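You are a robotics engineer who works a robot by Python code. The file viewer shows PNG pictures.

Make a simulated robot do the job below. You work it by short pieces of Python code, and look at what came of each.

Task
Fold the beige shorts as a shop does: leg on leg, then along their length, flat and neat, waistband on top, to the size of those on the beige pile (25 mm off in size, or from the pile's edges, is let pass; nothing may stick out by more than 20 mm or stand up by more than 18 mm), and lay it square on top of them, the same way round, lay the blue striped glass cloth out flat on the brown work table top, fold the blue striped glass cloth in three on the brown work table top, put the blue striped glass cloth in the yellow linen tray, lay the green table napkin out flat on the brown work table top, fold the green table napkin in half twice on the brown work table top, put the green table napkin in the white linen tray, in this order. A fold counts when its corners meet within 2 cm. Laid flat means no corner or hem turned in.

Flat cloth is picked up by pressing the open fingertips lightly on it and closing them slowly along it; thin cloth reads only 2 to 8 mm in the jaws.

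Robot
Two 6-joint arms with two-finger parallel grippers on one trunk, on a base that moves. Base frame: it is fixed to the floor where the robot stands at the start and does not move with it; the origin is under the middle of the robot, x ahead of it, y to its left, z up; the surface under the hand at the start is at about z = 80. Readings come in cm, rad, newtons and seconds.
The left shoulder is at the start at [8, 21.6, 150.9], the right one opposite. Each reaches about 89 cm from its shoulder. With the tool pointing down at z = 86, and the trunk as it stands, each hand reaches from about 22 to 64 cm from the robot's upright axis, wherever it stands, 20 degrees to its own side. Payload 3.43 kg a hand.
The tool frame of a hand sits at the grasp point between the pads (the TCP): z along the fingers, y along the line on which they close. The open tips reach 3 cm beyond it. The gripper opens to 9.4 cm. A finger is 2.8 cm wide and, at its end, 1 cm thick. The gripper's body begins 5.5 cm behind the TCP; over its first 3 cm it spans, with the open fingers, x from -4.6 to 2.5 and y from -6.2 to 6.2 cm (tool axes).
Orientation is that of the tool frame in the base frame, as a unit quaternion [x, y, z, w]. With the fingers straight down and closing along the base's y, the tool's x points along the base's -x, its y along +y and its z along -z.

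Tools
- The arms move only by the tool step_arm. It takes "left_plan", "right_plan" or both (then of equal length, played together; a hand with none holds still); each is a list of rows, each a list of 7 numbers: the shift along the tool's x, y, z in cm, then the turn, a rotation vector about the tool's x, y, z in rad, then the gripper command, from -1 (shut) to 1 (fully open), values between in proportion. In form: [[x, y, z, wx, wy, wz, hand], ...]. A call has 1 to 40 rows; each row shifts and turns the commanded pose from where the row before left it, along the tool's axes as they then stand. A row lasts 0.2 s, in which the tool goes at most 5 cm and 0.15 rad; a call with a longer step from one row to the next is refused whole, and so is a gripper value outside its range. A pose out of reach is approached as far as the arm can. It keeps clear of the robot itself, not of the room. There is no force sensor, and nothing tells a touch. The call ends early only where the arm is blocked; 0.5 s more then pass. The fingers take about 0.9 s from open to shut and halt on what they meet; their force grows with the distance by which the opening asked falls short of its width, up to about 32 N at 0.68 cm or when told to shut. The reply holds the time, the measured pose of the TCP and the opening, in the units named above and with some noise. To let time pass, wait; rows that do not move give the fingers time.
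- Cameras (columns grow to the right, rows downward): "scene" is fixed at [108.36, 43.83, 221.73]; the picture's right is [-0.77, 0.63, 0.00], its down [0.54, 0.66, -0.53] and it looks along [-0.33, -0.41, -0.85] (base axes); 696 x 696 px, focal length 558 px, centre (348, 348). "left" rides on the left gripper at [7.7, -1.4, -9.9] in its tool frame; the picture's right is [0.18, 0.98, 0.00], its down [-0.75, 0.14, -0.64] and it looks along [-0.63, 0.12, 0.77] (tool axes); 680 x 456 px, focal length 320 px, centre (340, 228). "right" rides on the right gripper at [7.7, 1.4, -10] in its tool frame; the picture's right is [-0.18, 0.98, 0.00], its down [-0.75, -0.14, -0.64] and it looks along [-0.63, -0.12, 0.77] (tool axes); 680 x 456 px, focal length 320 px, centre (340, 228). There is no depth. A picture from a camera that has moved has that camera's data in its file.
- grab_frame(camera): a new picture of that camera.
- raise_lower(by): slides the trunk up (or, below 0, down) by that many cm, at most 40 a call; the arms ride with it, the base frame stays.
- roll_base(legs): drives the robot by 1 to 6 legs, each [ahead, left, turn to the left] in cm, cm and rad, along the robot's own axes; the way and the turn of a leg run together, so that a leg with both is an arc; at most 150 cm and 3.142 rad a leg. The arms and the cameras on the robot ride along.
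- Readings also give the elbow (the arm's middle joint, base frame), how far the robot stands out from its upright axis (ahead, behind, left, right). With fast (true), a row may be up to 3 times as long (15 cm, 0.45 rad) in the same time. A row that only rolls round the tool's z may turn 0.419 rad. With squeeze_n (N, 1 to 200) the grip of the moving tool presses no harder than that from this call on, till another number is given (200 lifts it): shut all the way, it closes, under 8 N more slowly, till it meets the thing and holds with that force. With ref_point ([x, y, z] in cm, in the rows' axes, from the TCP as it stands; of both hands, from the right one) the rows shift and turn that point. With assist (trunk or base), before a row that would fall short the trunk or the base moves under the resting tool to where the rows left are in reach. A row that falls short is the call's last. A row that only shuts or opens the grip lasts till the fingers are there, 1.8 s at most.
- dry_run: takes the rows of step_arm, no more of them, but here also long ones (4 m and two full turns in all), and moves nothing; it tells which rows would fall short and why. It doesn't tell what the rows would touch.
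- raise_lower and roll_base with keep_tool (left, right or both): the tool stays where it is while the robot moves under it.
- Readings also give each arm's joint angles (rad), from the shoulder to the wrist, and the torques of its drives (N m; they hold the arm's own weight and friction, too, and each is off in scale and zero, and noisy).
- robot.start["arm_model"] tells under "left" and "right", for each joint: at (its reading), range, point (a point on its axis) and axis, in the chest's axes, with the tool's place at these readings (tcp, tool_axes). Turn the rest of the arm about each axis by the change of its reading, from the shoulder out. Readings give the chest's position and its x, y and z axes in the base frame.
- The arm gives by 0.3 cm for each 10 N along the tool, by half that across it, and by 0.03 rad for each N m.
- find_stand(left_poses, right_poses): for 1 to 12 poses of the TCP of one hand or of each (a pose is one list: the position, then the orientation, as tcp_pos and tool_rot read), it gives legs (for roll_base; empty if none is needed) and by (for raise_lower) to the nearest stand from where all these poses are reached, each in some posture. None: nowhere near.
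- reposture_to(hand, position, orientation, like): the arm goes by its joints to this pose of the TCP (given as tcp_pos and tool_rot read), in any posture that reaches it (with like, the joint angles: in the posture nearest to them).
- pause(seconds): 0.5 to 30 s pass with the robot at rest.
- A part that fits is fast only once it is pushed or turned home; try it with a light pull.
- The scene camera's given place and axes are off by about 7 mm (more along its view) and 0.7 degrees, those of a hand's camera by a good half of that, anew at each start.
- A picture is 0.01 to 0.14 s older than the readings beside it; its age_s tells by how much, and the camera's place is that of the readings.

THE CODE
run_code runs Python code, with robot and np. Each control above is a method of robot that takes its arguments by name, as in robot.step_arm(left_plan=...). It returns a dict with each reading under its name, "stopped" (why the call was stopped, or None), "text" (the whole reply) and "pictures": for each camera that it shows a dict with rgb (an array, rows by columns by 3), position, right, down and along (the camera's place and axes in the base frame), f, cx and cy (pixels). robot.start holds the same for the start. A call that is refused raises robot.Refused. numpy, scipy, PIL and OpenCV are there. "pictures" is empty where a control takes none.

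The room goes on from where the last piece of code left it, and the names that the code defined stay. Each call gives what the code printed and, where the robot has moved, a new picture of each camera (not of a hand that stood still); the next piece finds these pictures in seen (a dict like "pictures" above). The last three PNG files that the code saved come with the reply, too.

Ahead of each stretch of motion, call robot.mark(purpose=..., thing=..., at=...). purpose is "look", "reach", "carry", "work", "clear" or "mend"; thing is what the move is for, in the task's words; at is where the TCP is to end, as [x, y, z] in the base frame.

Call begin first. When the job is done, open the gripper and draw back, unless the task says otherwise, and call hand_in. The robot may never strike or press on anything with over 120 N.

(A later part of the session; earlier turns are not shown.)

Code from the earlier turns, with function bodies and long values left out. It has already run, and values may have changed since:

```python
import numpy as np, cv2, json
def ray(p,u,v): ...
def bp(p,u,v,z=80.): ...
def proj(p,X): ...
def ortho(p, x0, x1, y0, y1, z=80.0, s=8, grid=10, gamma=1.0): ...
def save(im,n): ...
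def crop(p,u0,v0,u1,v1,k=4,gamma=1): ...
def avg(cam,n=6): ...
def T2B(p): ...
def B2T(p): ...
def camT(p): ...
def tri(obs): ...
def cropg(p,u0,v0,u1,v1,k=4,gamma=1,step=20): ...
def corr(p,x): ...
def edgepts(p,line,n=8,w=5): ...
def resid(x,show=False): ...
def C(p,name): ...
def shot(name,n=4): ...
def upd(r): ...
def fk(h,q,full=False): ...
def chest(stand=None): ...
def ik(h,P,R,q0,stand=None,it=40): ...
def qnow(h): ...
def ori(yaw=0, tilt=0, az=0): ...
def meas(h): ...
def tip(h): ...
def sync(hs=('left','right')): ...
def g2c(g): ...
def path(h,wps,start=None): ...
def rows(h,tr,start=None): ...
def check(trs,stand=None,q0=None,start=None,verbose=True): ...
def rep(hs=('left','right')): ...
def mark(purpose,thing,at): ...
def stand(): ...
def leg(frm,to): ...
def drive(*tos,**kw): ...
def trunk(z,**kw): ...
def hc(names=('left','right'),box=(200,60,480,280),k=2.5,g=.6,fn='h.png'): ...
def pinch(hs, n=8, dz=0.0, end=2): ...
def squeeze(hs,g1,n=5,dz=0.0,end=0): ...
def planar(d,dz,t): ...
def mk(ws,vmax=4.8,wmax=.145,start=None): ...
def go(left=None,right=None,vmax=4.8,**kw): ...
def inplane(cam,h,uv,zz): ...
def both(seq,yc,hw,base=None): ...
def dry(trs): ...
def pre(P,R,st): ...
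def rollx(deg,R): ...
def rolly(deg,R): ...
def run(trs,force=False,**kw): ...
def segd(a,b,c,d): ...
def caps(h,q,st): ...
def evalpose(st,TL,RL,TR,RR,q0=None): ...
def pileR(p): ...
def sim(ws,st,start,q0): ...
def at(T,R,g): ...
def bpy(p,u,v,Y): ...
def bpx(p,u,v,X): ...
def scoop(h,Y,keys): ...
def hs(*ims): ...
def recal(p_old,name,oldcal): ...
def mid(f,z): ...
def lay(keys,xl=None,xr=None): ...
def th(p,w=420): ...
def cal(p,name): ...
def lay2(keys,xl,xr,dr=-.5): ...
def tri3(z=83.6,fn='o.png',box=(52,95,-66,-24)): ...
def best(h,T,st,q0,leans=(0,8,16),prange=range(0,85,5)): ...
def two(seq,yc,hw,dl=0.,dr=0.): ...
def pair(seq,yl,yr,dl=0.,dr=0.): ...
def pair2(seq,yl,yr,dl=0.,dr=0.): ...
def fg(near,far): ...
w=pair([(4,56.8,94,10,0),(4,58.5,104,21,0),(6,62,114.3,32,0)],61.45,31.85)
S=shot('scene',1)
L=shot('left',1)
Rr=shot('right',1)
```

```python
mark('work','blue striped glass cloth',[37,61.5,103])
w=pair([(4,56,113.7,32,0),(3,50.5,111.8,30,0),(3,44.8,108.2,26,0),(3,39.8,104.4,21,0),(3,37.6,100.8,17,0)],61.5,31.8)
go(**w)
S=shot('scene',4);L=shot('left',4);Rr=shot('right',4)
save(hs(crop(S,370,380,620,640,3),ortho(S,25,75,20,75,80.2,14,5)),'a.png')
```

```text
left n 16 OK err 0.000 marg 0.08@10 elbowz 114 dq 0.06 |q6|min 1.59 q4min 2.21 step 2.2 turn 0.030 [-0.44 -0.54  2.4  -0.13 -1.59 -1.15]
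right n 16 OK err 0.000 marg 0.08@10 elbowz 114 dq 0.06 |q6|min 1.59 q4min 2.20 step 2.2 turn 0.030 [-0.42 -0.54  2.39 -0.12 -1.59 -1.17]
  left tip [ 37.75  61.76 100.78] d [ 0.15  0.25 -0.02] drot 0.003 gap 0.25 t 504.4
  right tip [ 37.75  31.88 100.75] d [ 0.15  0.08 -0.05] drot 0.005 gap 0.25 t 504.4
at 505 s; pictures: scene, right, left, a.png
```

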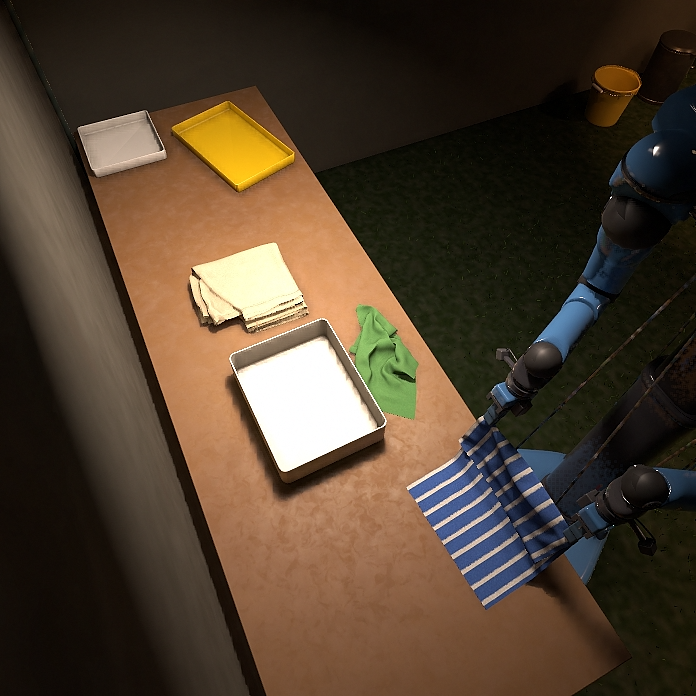

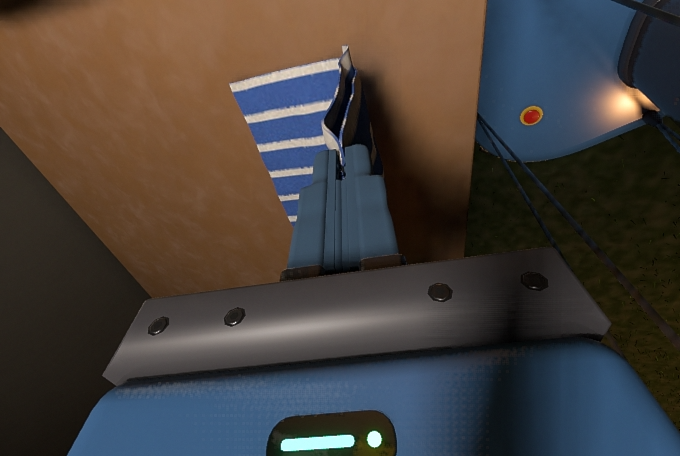

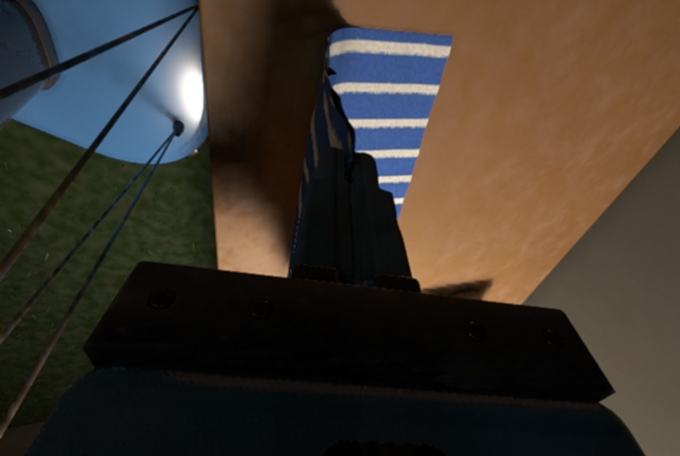

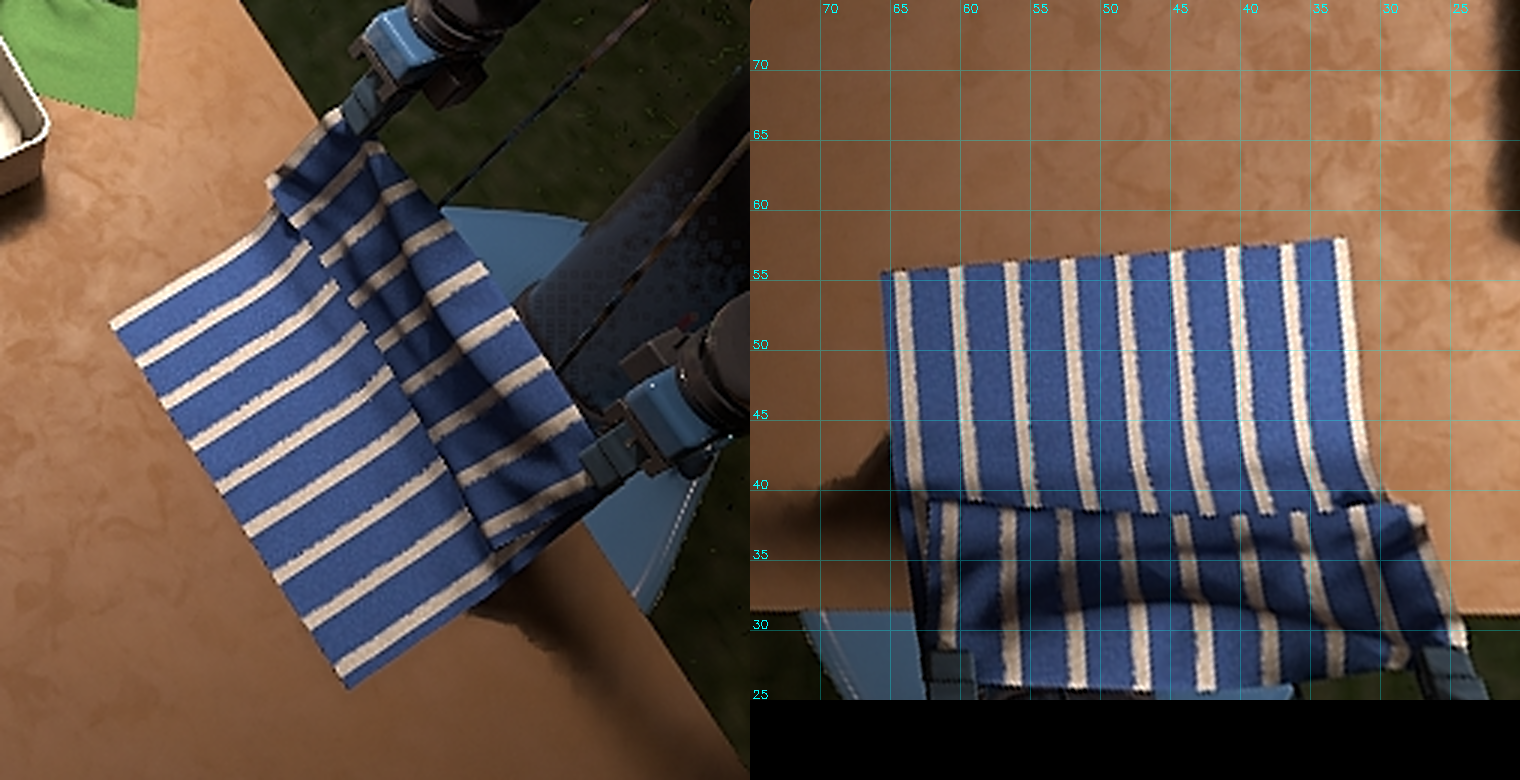

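```python
save(hs(cropg(L,300,10,480,130,5,.8,10),cropg(Rr,200,30,380,150,5,1,10)),'a.png')
print(bp(L,452,36,80.25).round(2),bp(Rr,229.5,84,80.25).round(2))
print(bp(L,400,214,80.25).round(2),bp(L,360,28,80.25).round(2),bp(Rr,290,222,80.25).round(2),bp(Rr,320,61,80.25).round(2))
```

```text
[55.5  65.71 80.25] [57.76 32.34 80.25]
[57.38 42.39 80.25] [45.41 65.05 80.25] [56.58 52.81 80.25] [46.25 31.27 80.25]
at 505 s; pictures: a.png
```

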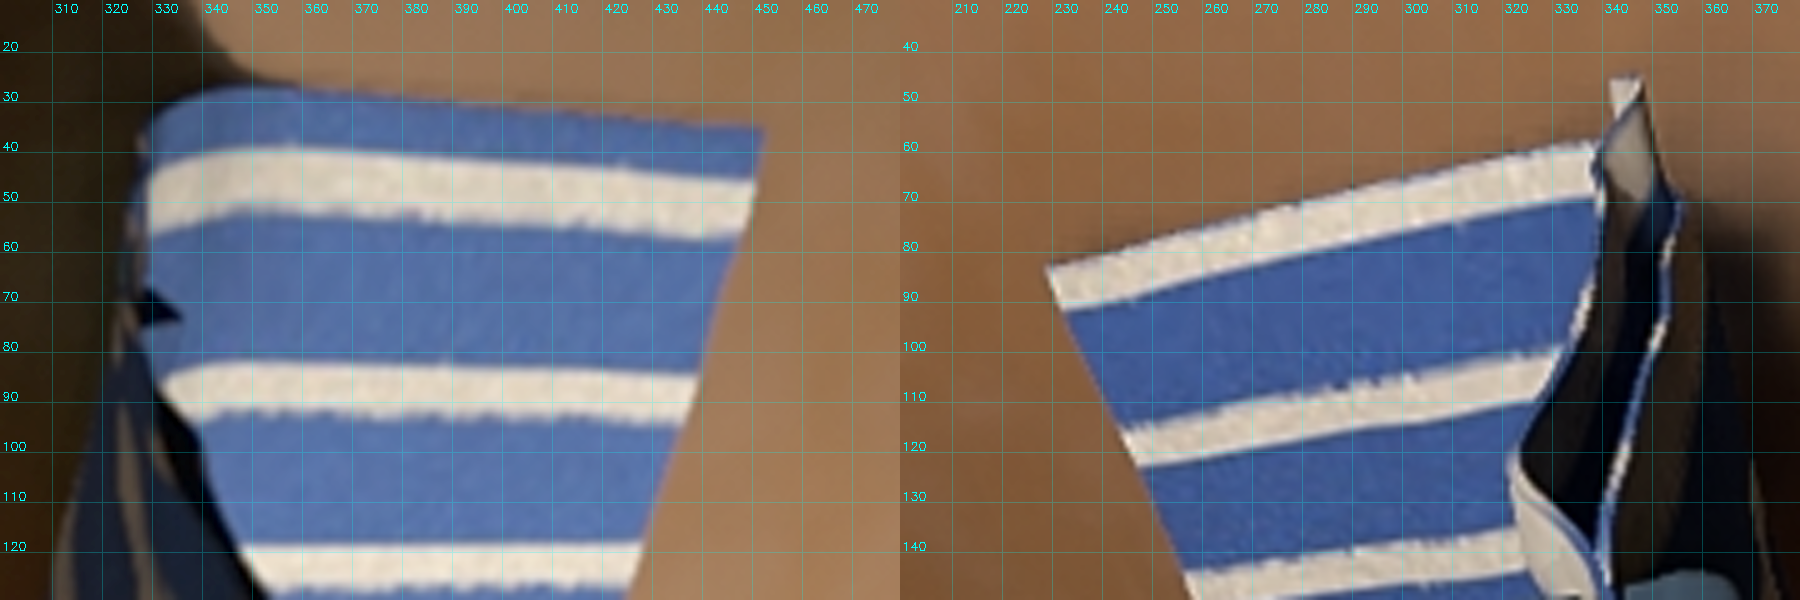

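```python
a=np.radians(4.2);eu=np.array([np.cos(a),np.sin(a),0])
pL=np.array([55.55,63.72,80.2]);pR=np.array([57.55,34.3,80.2])
def wl(n,u,h,t,g=0,yaw=4.2): return (n,pL-u*eu+[0,0,h],ori(-90+yaw,t,yaw),g)
def wr(n,u,h,t,g=0,yaw=4.2): return (n,pR-u*eu+[0,0,h],ori(90+yaw,t,yaw),g)
mark('work','blue striped glass cloth',pL-3*eu+[0,0,4])
go(left=[wl(3,17.5,17.6,12),wl(3,16.0,14.4,7),wl(4,11.5,10.3,-2),wl(4,7.0,5.6,-11)],
   right=[wr(3,18.3,18.4,12),wr(3,16.2,15.2,7),wr(4,11.2,10.9,-2),wr(4,6.4,5.9,-11)])
S=shot('scene',4);L=shot('left',4);Rr=shot('right',4)
save(hs(crop(S,370,380,620,640,3),ortho(S,25,75,20,75,80.2,14,5)),'a.png')
```

```text
left n 14 OK err 0.001 marg 0.19@0 elbowz 114 dq 0.13 |q6|min 1.60 q4min 1.44 step 2.2 turn 0.045 [-0.13  0.06  1.44  0.04 -1.69 -1.37]
right n 14 OK err 0.001 marg 0.19@0 elbowz 114 dq 0.14 |q6|min 1.61 q4min 1.32 step 2.4 turn 0.045 [-0.23  0.16  1.32  0.03 -1.67 -1.42]
  left tip [48.49 63.38 86.03] d [-0.08  0.17  0.23] drot 0.004 gap 0.25 t 508.2
  right tip [51.23 33.96 85.93] d [ 0.07  0.13 -0.17] drot 0.003 gap 0.25 t 508.2
at 508 s; pictures: scene, right, left, a.png
```

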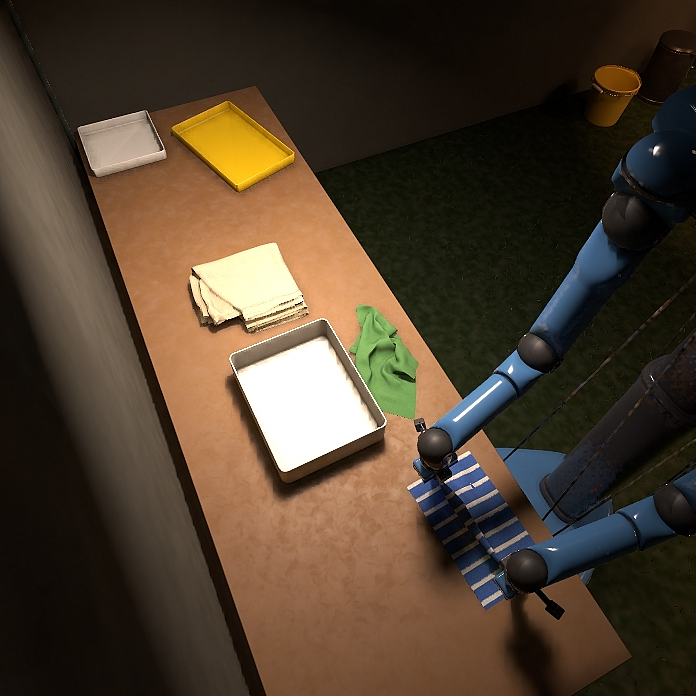

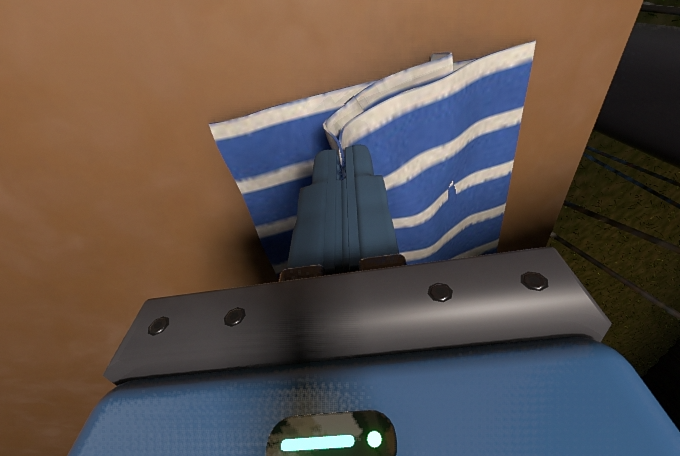

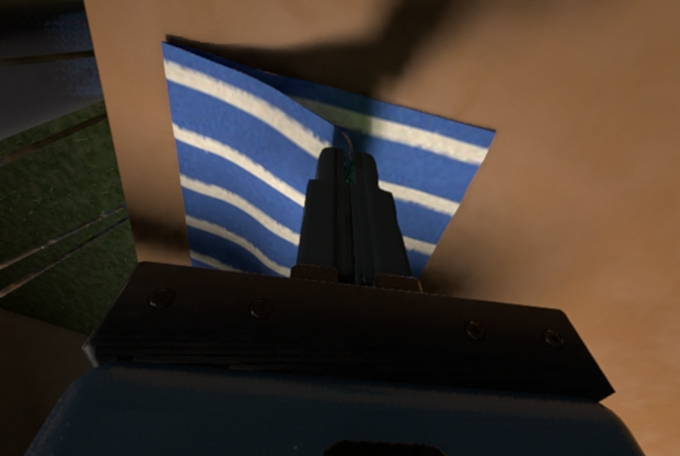

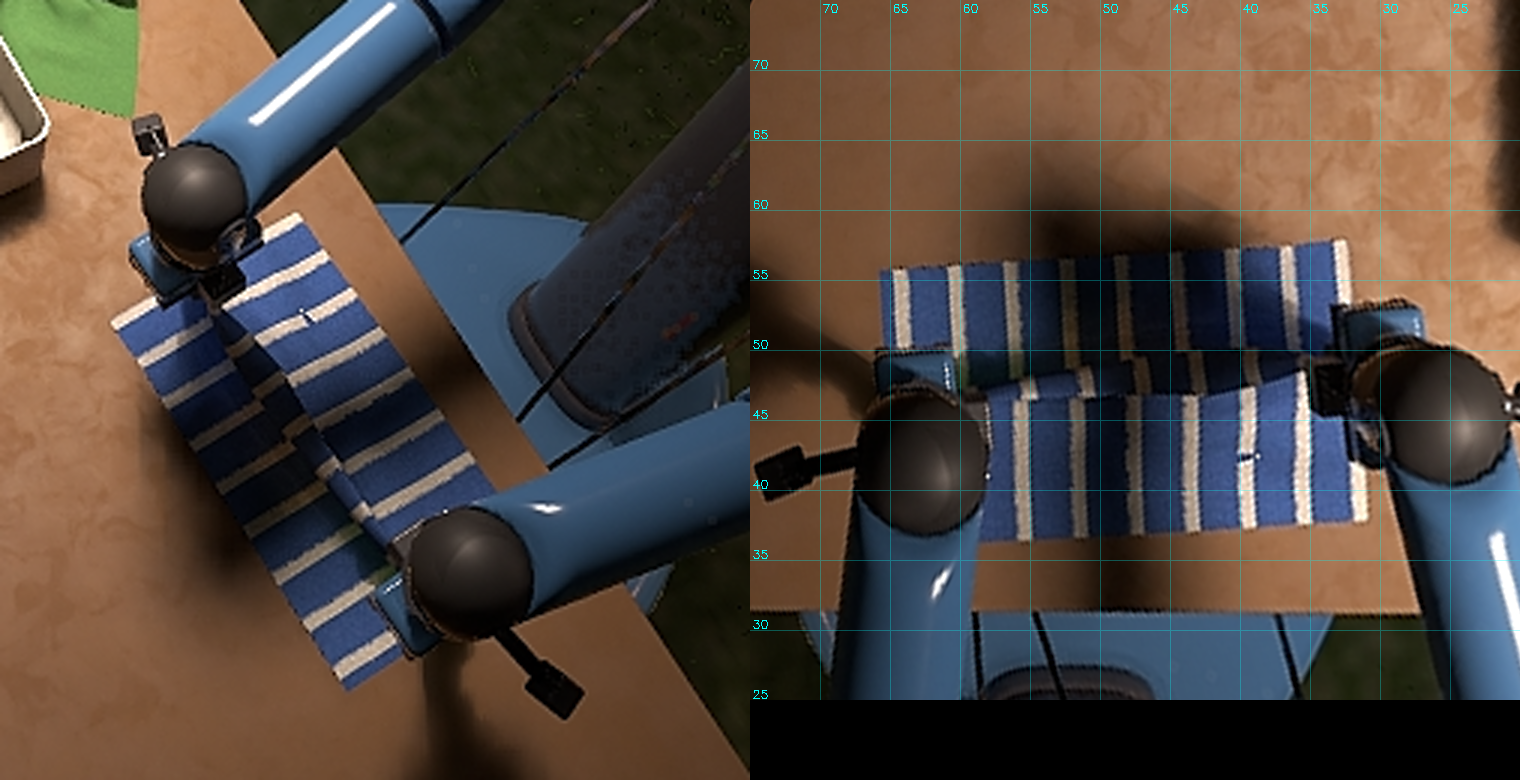

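```python
save(cropg(Rr,310,20,560,220,6,1,20),'a.png');save(hs(ortho(L,33,60,56,70,80.4,32,2,0.6),ortho(Rr,33,60,28,42,80.4,32,2)),'b.png')
save(crop(L,150,20,380,180,6,.5),'c.png')
```

```text
at 508 s; pictures: a.png, b.png, c.png
```

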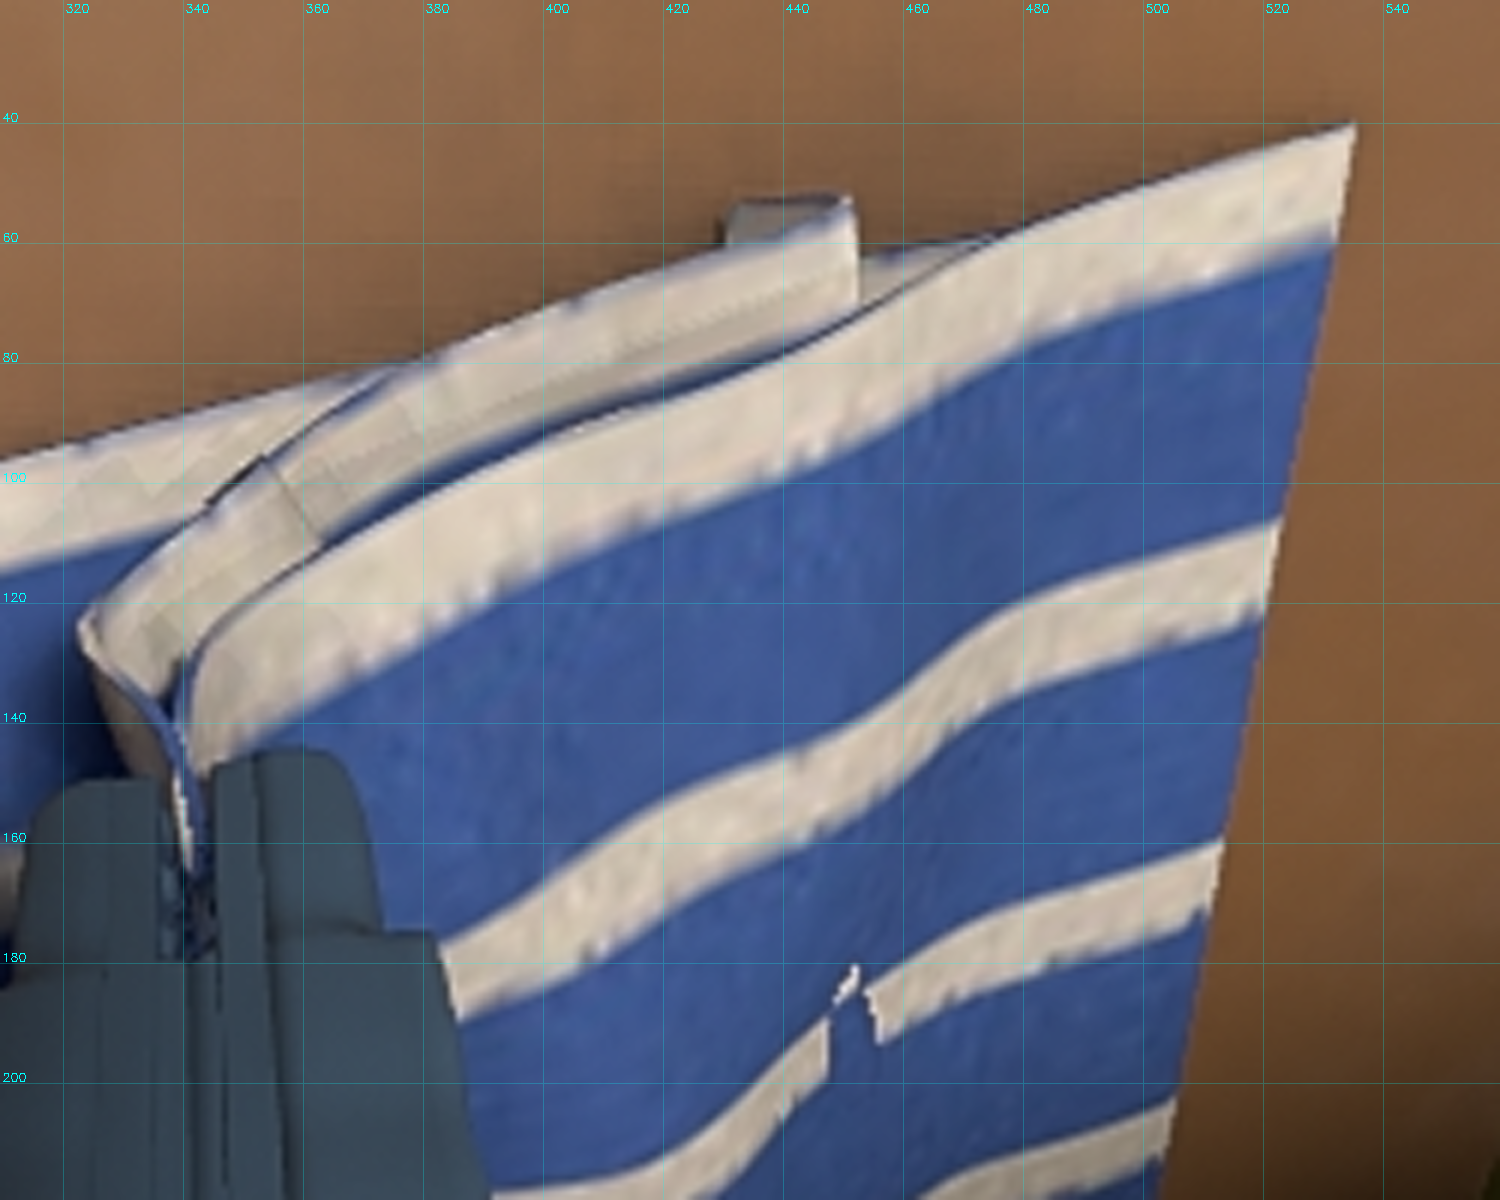

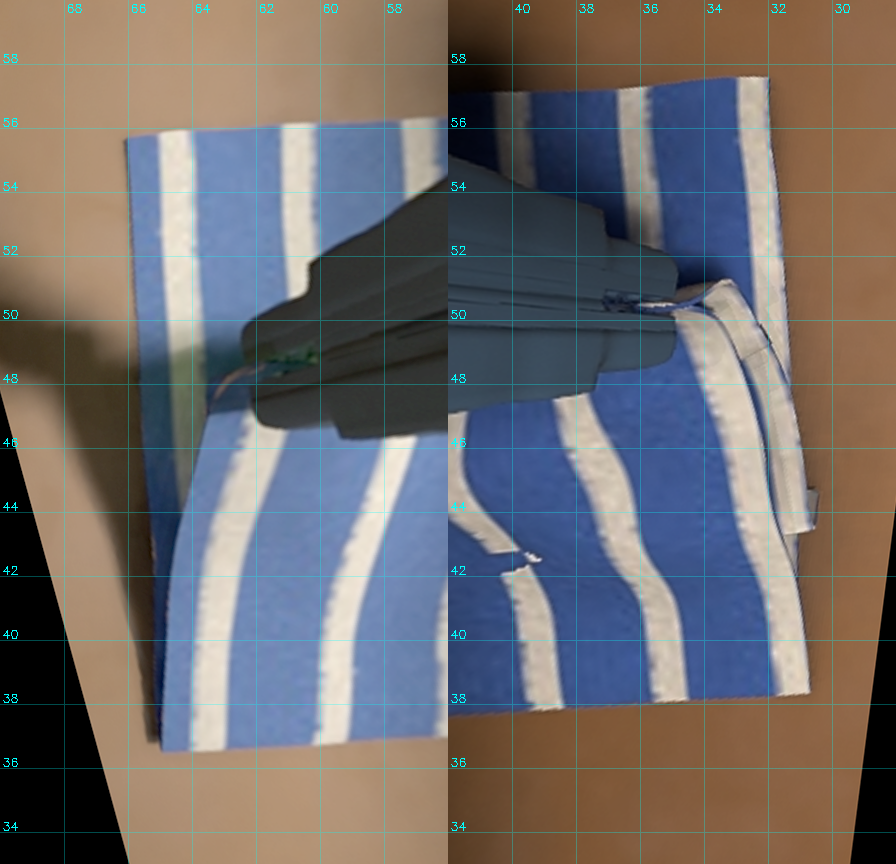

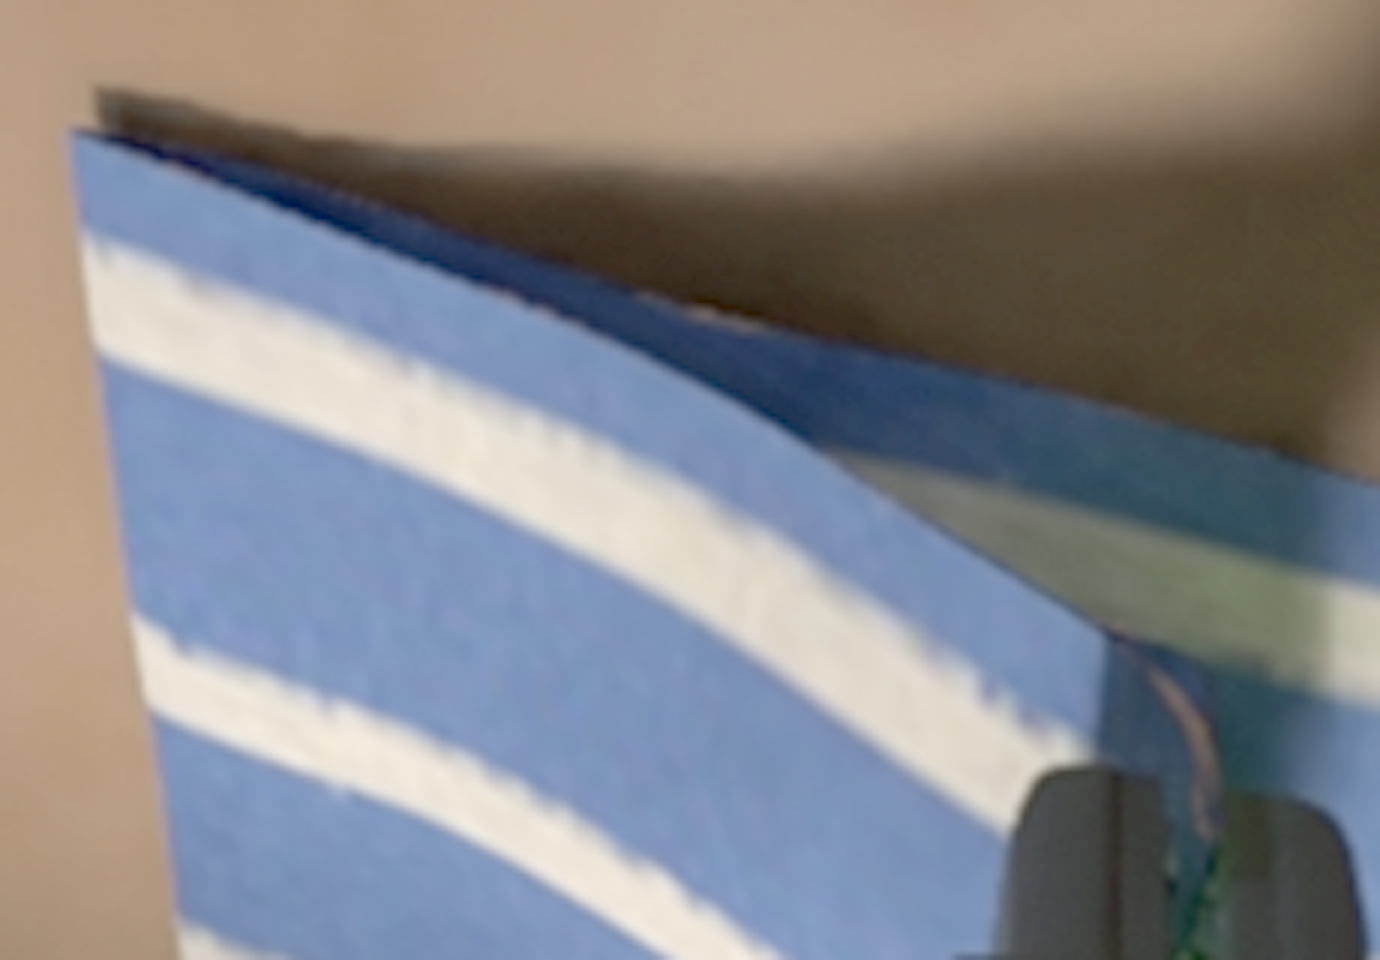

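```python
mark('mend','blue striped glass cloth',pL-19.3*eu+[0,0,19])
go(left=[wl(4,11.5,11.5,-5),wl(3,15.5,15.3,1),wl(4,19.3,16.6,5)],
   right=[wr(4,11.3,12,-5),wr(3,15.8,15.8,1),wr(4,20.0,17.0,5)])
S=shot('scene',4);L=shot('left',4);Rr=shot('right',4)
save(cropg(S,420,400,600,600,6,.8,10),'a.png');save(hs(cropg(L,270,0,400,170,6,.6,10),cropg(Rr,290,10,420,180,6,.9,10)),'b.png')
```

```text
left n 11 OK err 0.001 marg 0.20@5 elbowz 114 dq 0.13 |q6|min 1.70 q4min 1.50 step 2.5 turn 0.037 [-0.33 -0.46  2.25 -0.03 -1.72 -1.17]
right n 11 OK err 0.000 marg 0.18@5 elbowz 114 dq 0.14 |q6|min 1.69 q4min 1.39 step 2.6 turn 0.037 [-0.37 -0.4   2.23 -0.03 -1.75 -1.29]
  left tip [36.41 62.42 96.75] d [ 0.11  0.11 -0.05] drot 0.004 gap 0.25 t 511.1
  right tip [37.85 32.97 97.16] d [ 0.27  0.13 -0.04] drot 0.008 gap 0.25 t 511.1
at 513 s; pictures: scene, right, left, a.png, b.png
```

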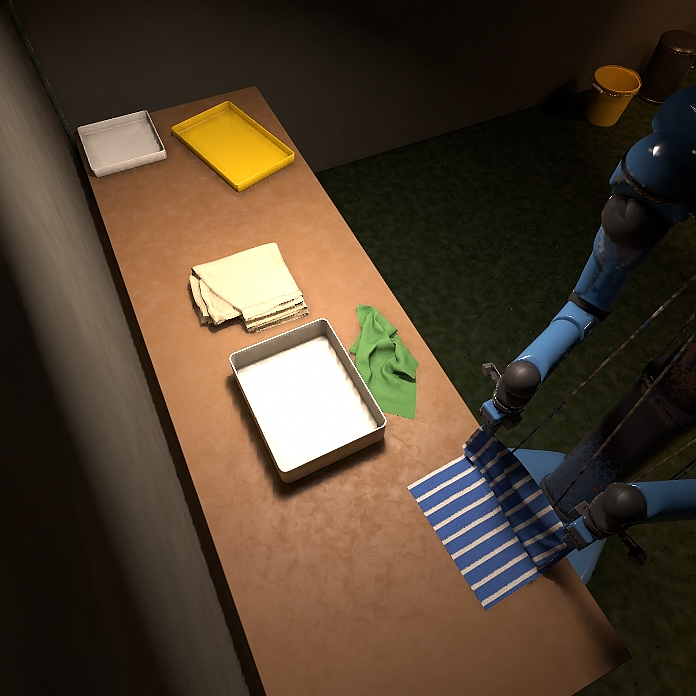

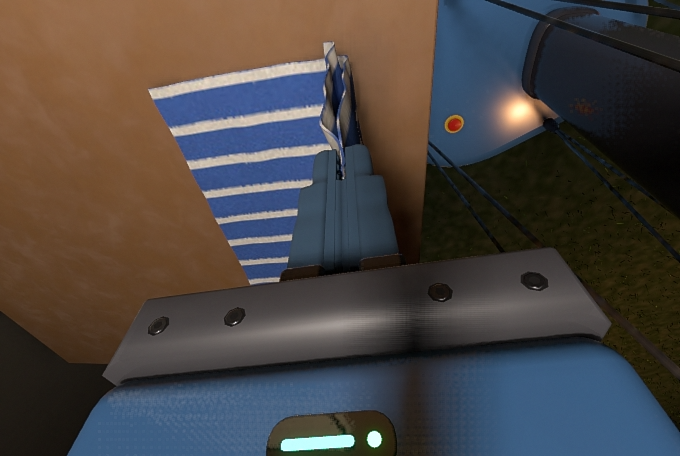

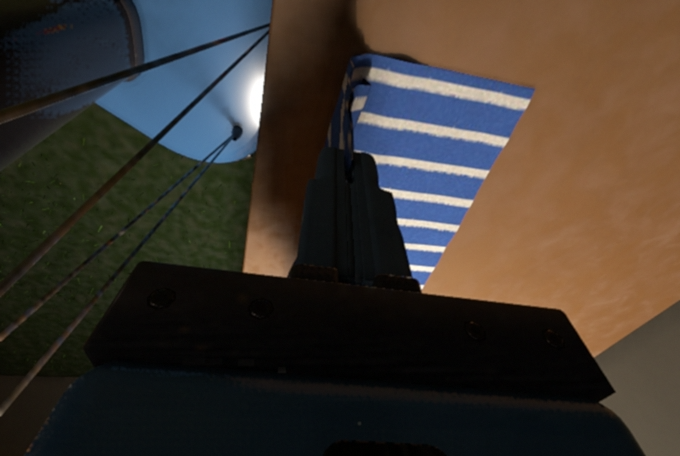

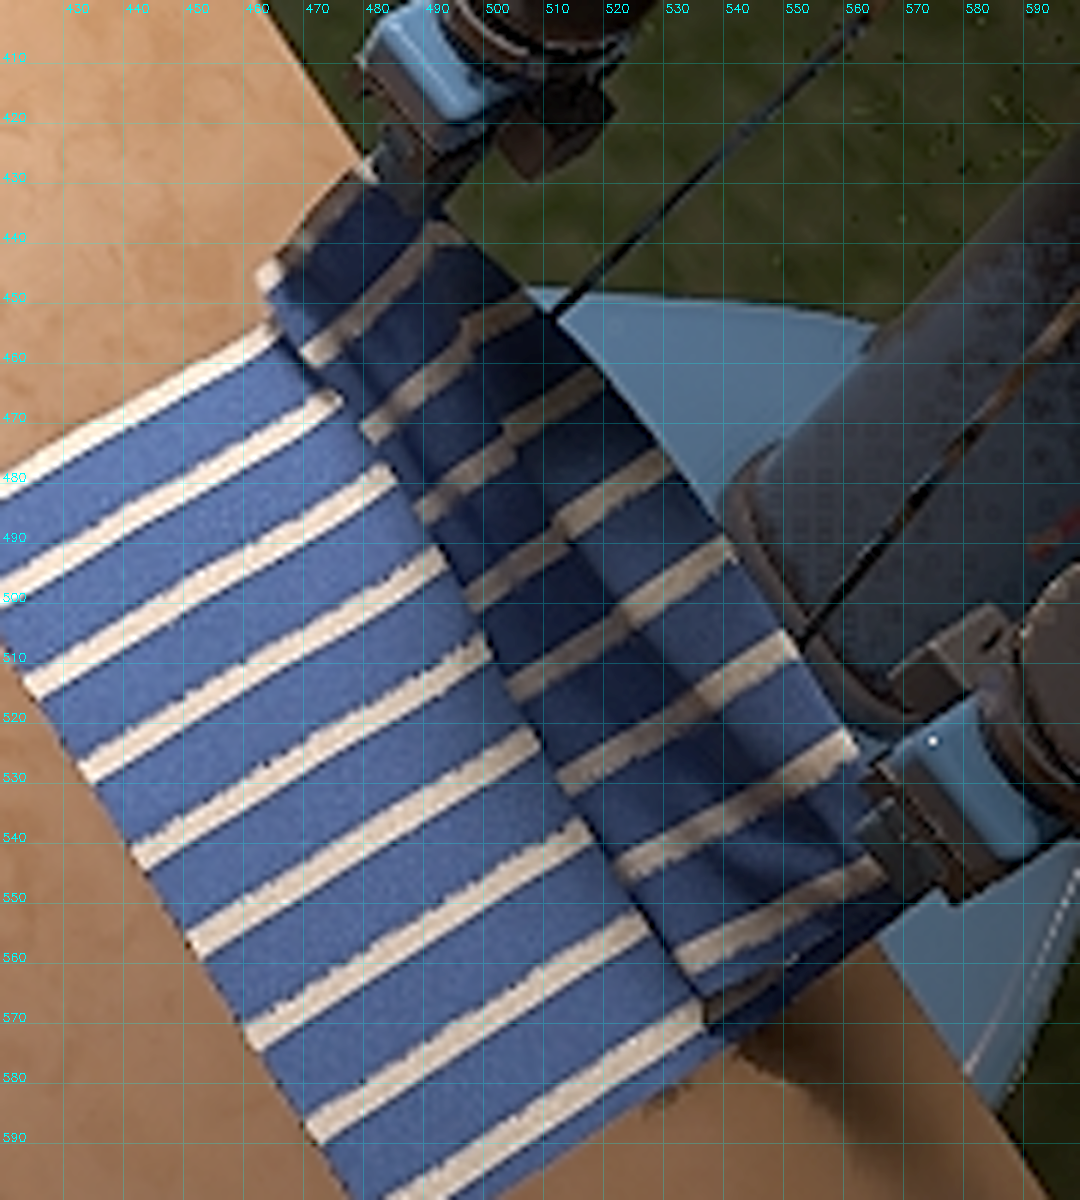

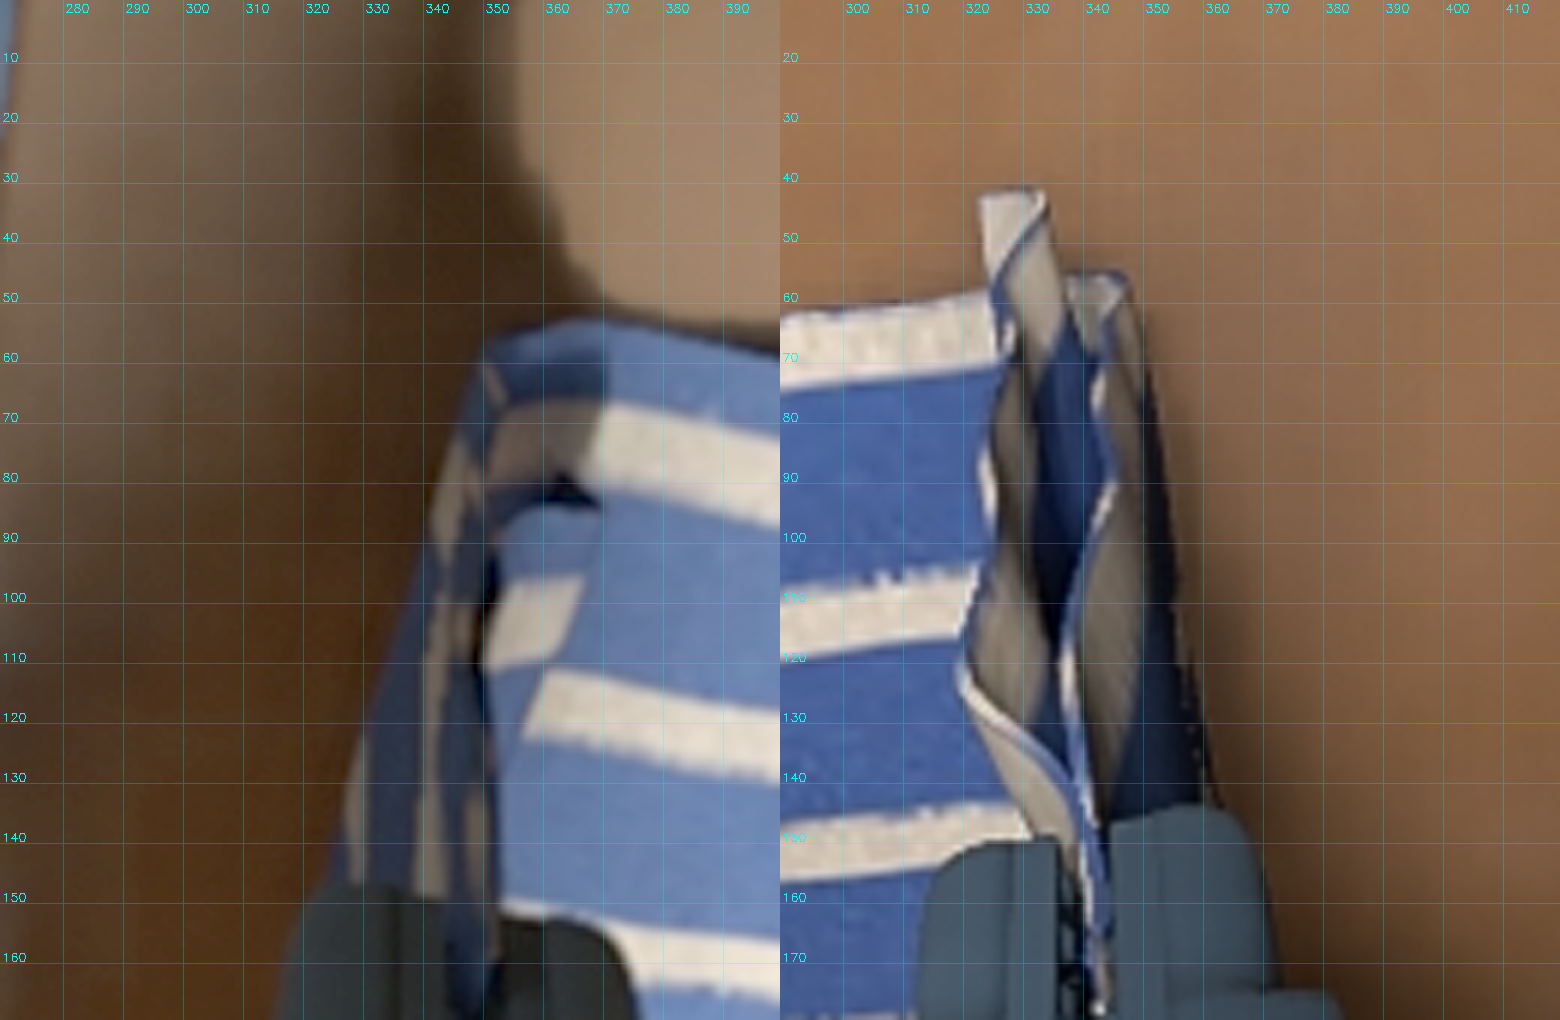

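```python
print('R',tri([(S,461.5,444),(Rr,322.5,42)]),'L',tri([(S,536,566),(L,369.5,84.5)]))
print('tail R',tri([(S,407,488),(Rr,148.5,90)]),'tail L',tri([(S,486,609.5),(L,534,88)]))
print(tip('left'),tip('right'))
for z in(81,82,83,84):print(z,bp(Rr,322.5,42,z).round(1),bp(Rr,333,42,z).round(1),bp(L,369.5,84.5,z).round(1),bp(L,352,88,z).round(1))
print(bp(Rr,148.5,90,80.25),bp(L,534,88,80.25))
```

```text
R (array([39.92, 29.56, 83.52]), array([0.04, 0.04])) L (array([40.06, 63.07, 82.18]), array([0., 0.]))
tail R (array([57.76, 32.62, 79.69]), array([0.1, 0.1])) tail L (array([55.52, 65.79, 80.34]), array([0.05, 0.05]))
[36.40773541 62.4184702  96.75083897] [37.8501332  32.9659543  97.15982822]
81 [40.3 30.  81. ] [39.4 30.1 81. ] [40.3 62.8 81. ] [39.  62.2 81. ]
82 [40.1 29.9 82. ] [39.3 29.9 82. ] [40.1 63.  82. ] [38.8 62.4 82. ]
83 [40.  29.7 83. ] [39.2 29.8 83. ] [39.9 63.3 83. ] [38.6 62.7 83. ]
84 [39.8 29.5 84. ] [39.1 29.6 84. ] [39.6 63.5 84. ] [38.4 63.  84. ]
[57.41071014 32.39570751 80.25      ] [55.58800877 65.8291642  80.25      ]
at 513 s; pictures: none, as the robot has not moved
```

```python
def feas(X,z,t,st=(8.02,46.85,-0.3,150.86),y=62):
    s_=(st[0],st[1],np.radians(st[2]),st[3]);R=ori(-90,t,0)
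    q,e,m,el=ik('left',np.array([X,y,z])-3*R[:,2],R,np.array([-.2,0,1.7,0,-1.6,-1.35]),s_)
    return e<3e-3 and m>.05 and q[2]>.3
for z in(118,114,110,105,100,95,90,85,80):
    row=[]
    for X in(40,44,48,52,56,60,64,68,72,76,80,84):
        ts=[t for t in range(-20,65,5) if feas(X,z,t)]
        row.append('%d:%s'%(X,('%d..%d'%(min(ts),max(ts)) if ts else '-')))
    print(z,' '.join(row))
```

```text
118 40:- 44:- 48:- 52:- 56:35..60 60:30..60 64:30..60 68:25..60 72:20..60 76:15..60 80:-5..60 84:5..60
114 40:- 44:- 48:60..60 52:30..60 56:25..60 60:25..60 64:25..60 68:20..60 72:15..60 76:-15..60 80:-5..60 84:5..60
110 40:55..60 44:50..60 48:20..60 52:20..60 56:20..60 60:20..60 64:15..60 68:10..60 72:5..60 76:-10..60 80:0..60 84:10..60
105 40:10..60 44:10..60 48:15..60 52:10..60 56:10..60 60:10..60 64:5..60 68:0..60 72:-15..60 76:-10..60 80:0..60 84:10..60
100 40:5..60 44:5..60 48:5..60 52:5..60 56:0..60 60:-5..60 64:-10..60 68:-20..60 72:-10..60 76:-5..60 80:5..60 84:15..60
95 40:-5..60 44:-5..60 48:-5..60 52:-10..60 56:-15..60 60:-20..60 64:-20..60 68:-15..60 72:-5..60 76:5..60 80:15..60 84:25..60
90 40:-20..60 44:-20..60 48:-20..60 52:-20..60 56:-20..60 60:-20..60 64:-15..60 68:-10..60 72:0..60 76:10..60 80:20..60 84:40..55
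85 40:-20..60 44:-20..60 48:-20..60 52:-20..60 56:-20..60 60:-20..60 64:-10..60 68:0..60 72:10..60 76:20..60 80:- 84:-
80 40:-20..60 44:-20..60 48:-20..60 52:-20..60 56:-15..60 60:-10..60 64:0..60 68:10..60 72:25..50 76:- 80:- 84:-
at 513 s; pictures: none, as the robot has not moved
```

```python
mark('mend','blue striped glass cloth',[81,61.5,98])
sq=[(4,40.5,103.5,16,0),(4,47,109.3,24,0),(4,53,114.2,33,0),(3,59,114.0,33,0),(3,65,112.0,32,0),(3,71,108,31,0),(3,76.5,103,30,0),(4,81.5,96.5,30,0)]
w=pair(sq,61.4,31.8)
w['left']=[(n,np.array(P)+[0,0,-.8],R,g) for n,P,R,g in w['left']]
go(**w)
S=shot('scene',4);L=shot('left',4);Rr=shot('right',4)
save(hs(crop(S,280,400,560,696,3),ortho(S,40,100,20,75,80.2,14,5)),'a.png')
```

```text
left n 28 OK err 0.000 marg 0.10@9 elbowz 114 dq 0.15 |q6|min 0.97 q4min 0.92 step 2.7 turn 0.060 [-0.12  0.57  0.92 -0.08 -0.97 -1.41]
right n 28 OK err 0.000 marg 0.09@9 elbowz 114 dq 0.15 |q6|min 0.99 q4min 0.94 step 2.7 turn 0.060 [-0.13  0.57  0.94 -0.07 -0.99 -1.43]
  left tip [81.56 61.4  95.48] d [ 0.05 -0.01 -0.23] drot 0.005 gap 0.25 t 518.7
  right tip [81.76 31.98 96.52] d [0.26 0.19 0.01] drot 0.003 gap 0.25 t 518.7
at 519 s; pictures: scene, right, left, a.png
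```

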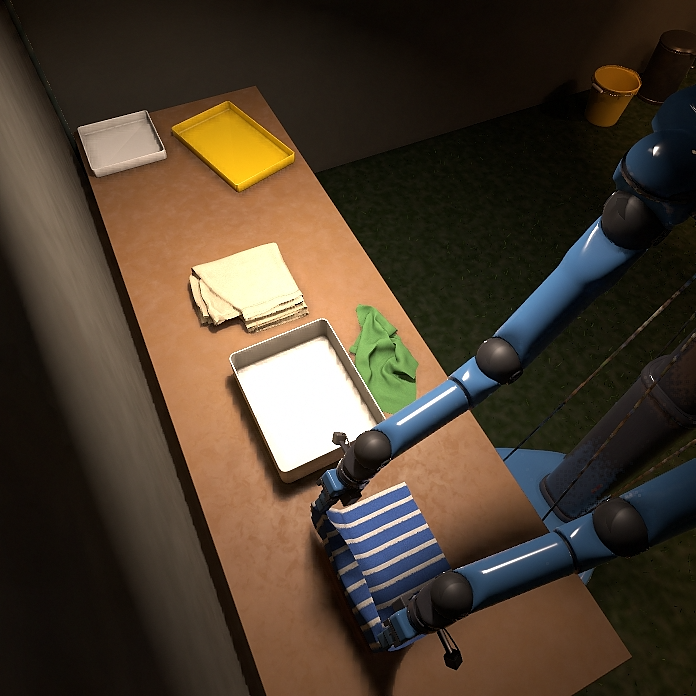

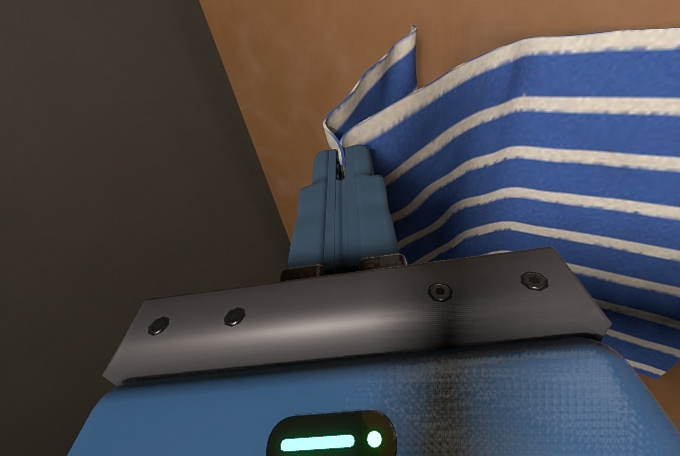

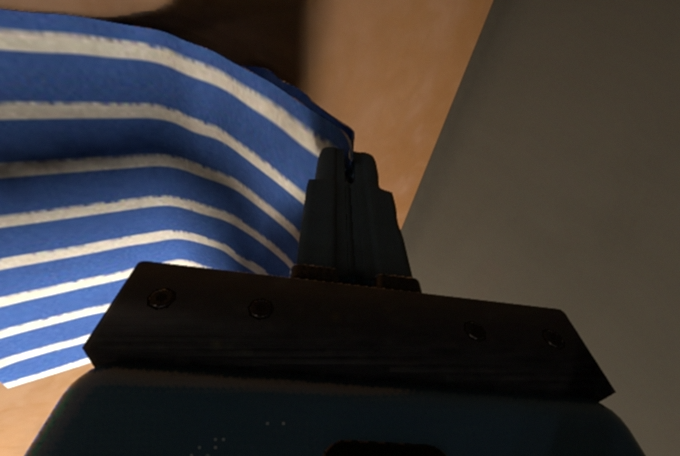

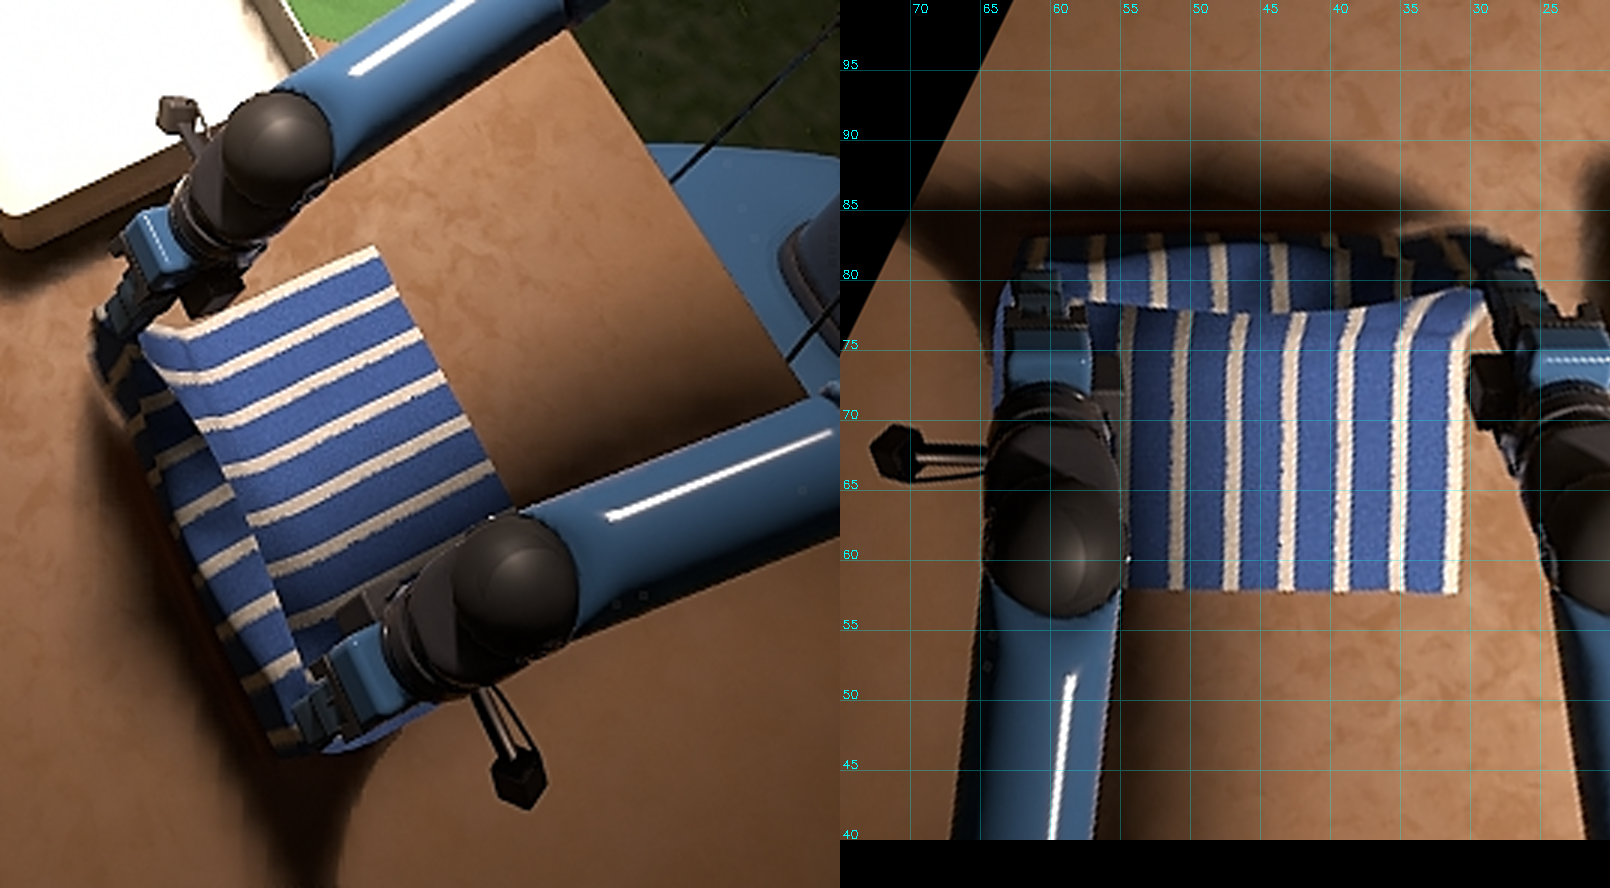

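```python
trunk(131.5,keep_tool='both');rep()
mark('mend','blue striped glass cloth',[89,61.5,86])
w=pair([(4,86,91,33,0),(4,89.5,84,38,0),(2,90,83.8,38,4.5),(2,91.5,84.5,37,4.5),(4,89,91.5,27,4.5),(4,80,89.5,8,4.5),(4,75.6,85,0,4.5)],61.7,32.3)
trs=mk(w);print(check(trs))
```

```text
trunk 131.5 None
  left tip [81.54 61.44 95.69] d [0. 0. 0.] drot 0.000 gap 0.25 t 522.9
  right tip [81.8  32.   96.54] d [0. 0. 0.] drot 0.000 gap 0.25 t 522.9
left n 24 OK err 0.001 marg 0.30@23 elbowz 104 dq 0.15 |q6|min 0.78 q4min 0.53 step 2.5 turn 0.089 [-0.1   0.76  0.95  0.   -1.71 -1.46]
right n 24 OK err 0.001 marg 0.31@23 elbowz 105 dq 0.15 |q6|min 0.75 q4min 0.47 step 2.5 turn 0.089 [-0.13  0.77  0.92 -0.   -1.7  -1.45]
True
at 523 s; pictures: scene
```

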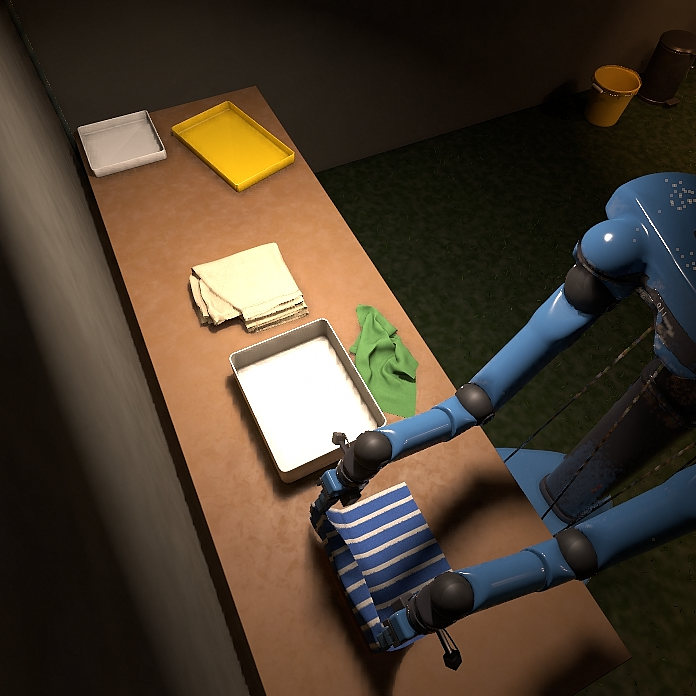

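```python
w=pair([(4,85,91,30,0),(4,87.5,84.3,28,0),(3,87.7,84.2,28,4.5),(1,87.7,84.3,28,4.5),(4,85.3,89.5,22,4.5),(3,80,89,9,4.5),(4,75.6,84.5,0,4.5)],61.7,32.3)
go(**w)
S=shot('scene',4);L=shot('left',4);Rr=shot('right',4)
save(hs(ortho(L,54,92,54,68,80.25,24,2,0.7),ortho(Rr,54,92,26,40,80.25,24,2),ortho(S,54,92,25,70,80.2,24,5)),'a.png')
```

```text
left n 23 OK err 0.001 marg 0.31@21 elbowz 104 dq 0.13 |q6|min 1.06 q4min 0.72 step 2.3 turn 0.082 [-0.1   0.76  0.93  0.   -1.69 -1.46]
right n 23 OK err 0.001 marg 0.32@21 elbowz 105 dq 0.13 |q6|min 1.04 q4min 0.69 step 2.3 turn 0.082 [-0.13  0.77  0.91 -0.   -1.68 -1.45]
  left tip [75.48 61.65 84.4 ] d [-0.11 -0.05 -0.1 ] drot 0.005 gap 4.55 t 529.0
  right tip [75.64 32.34 84.49] d [ 0.04  0.03 -0.01] drot 0.003 gap 4.56 t 529.0
at 529 s; pictures: scene, right, left, a.png
```

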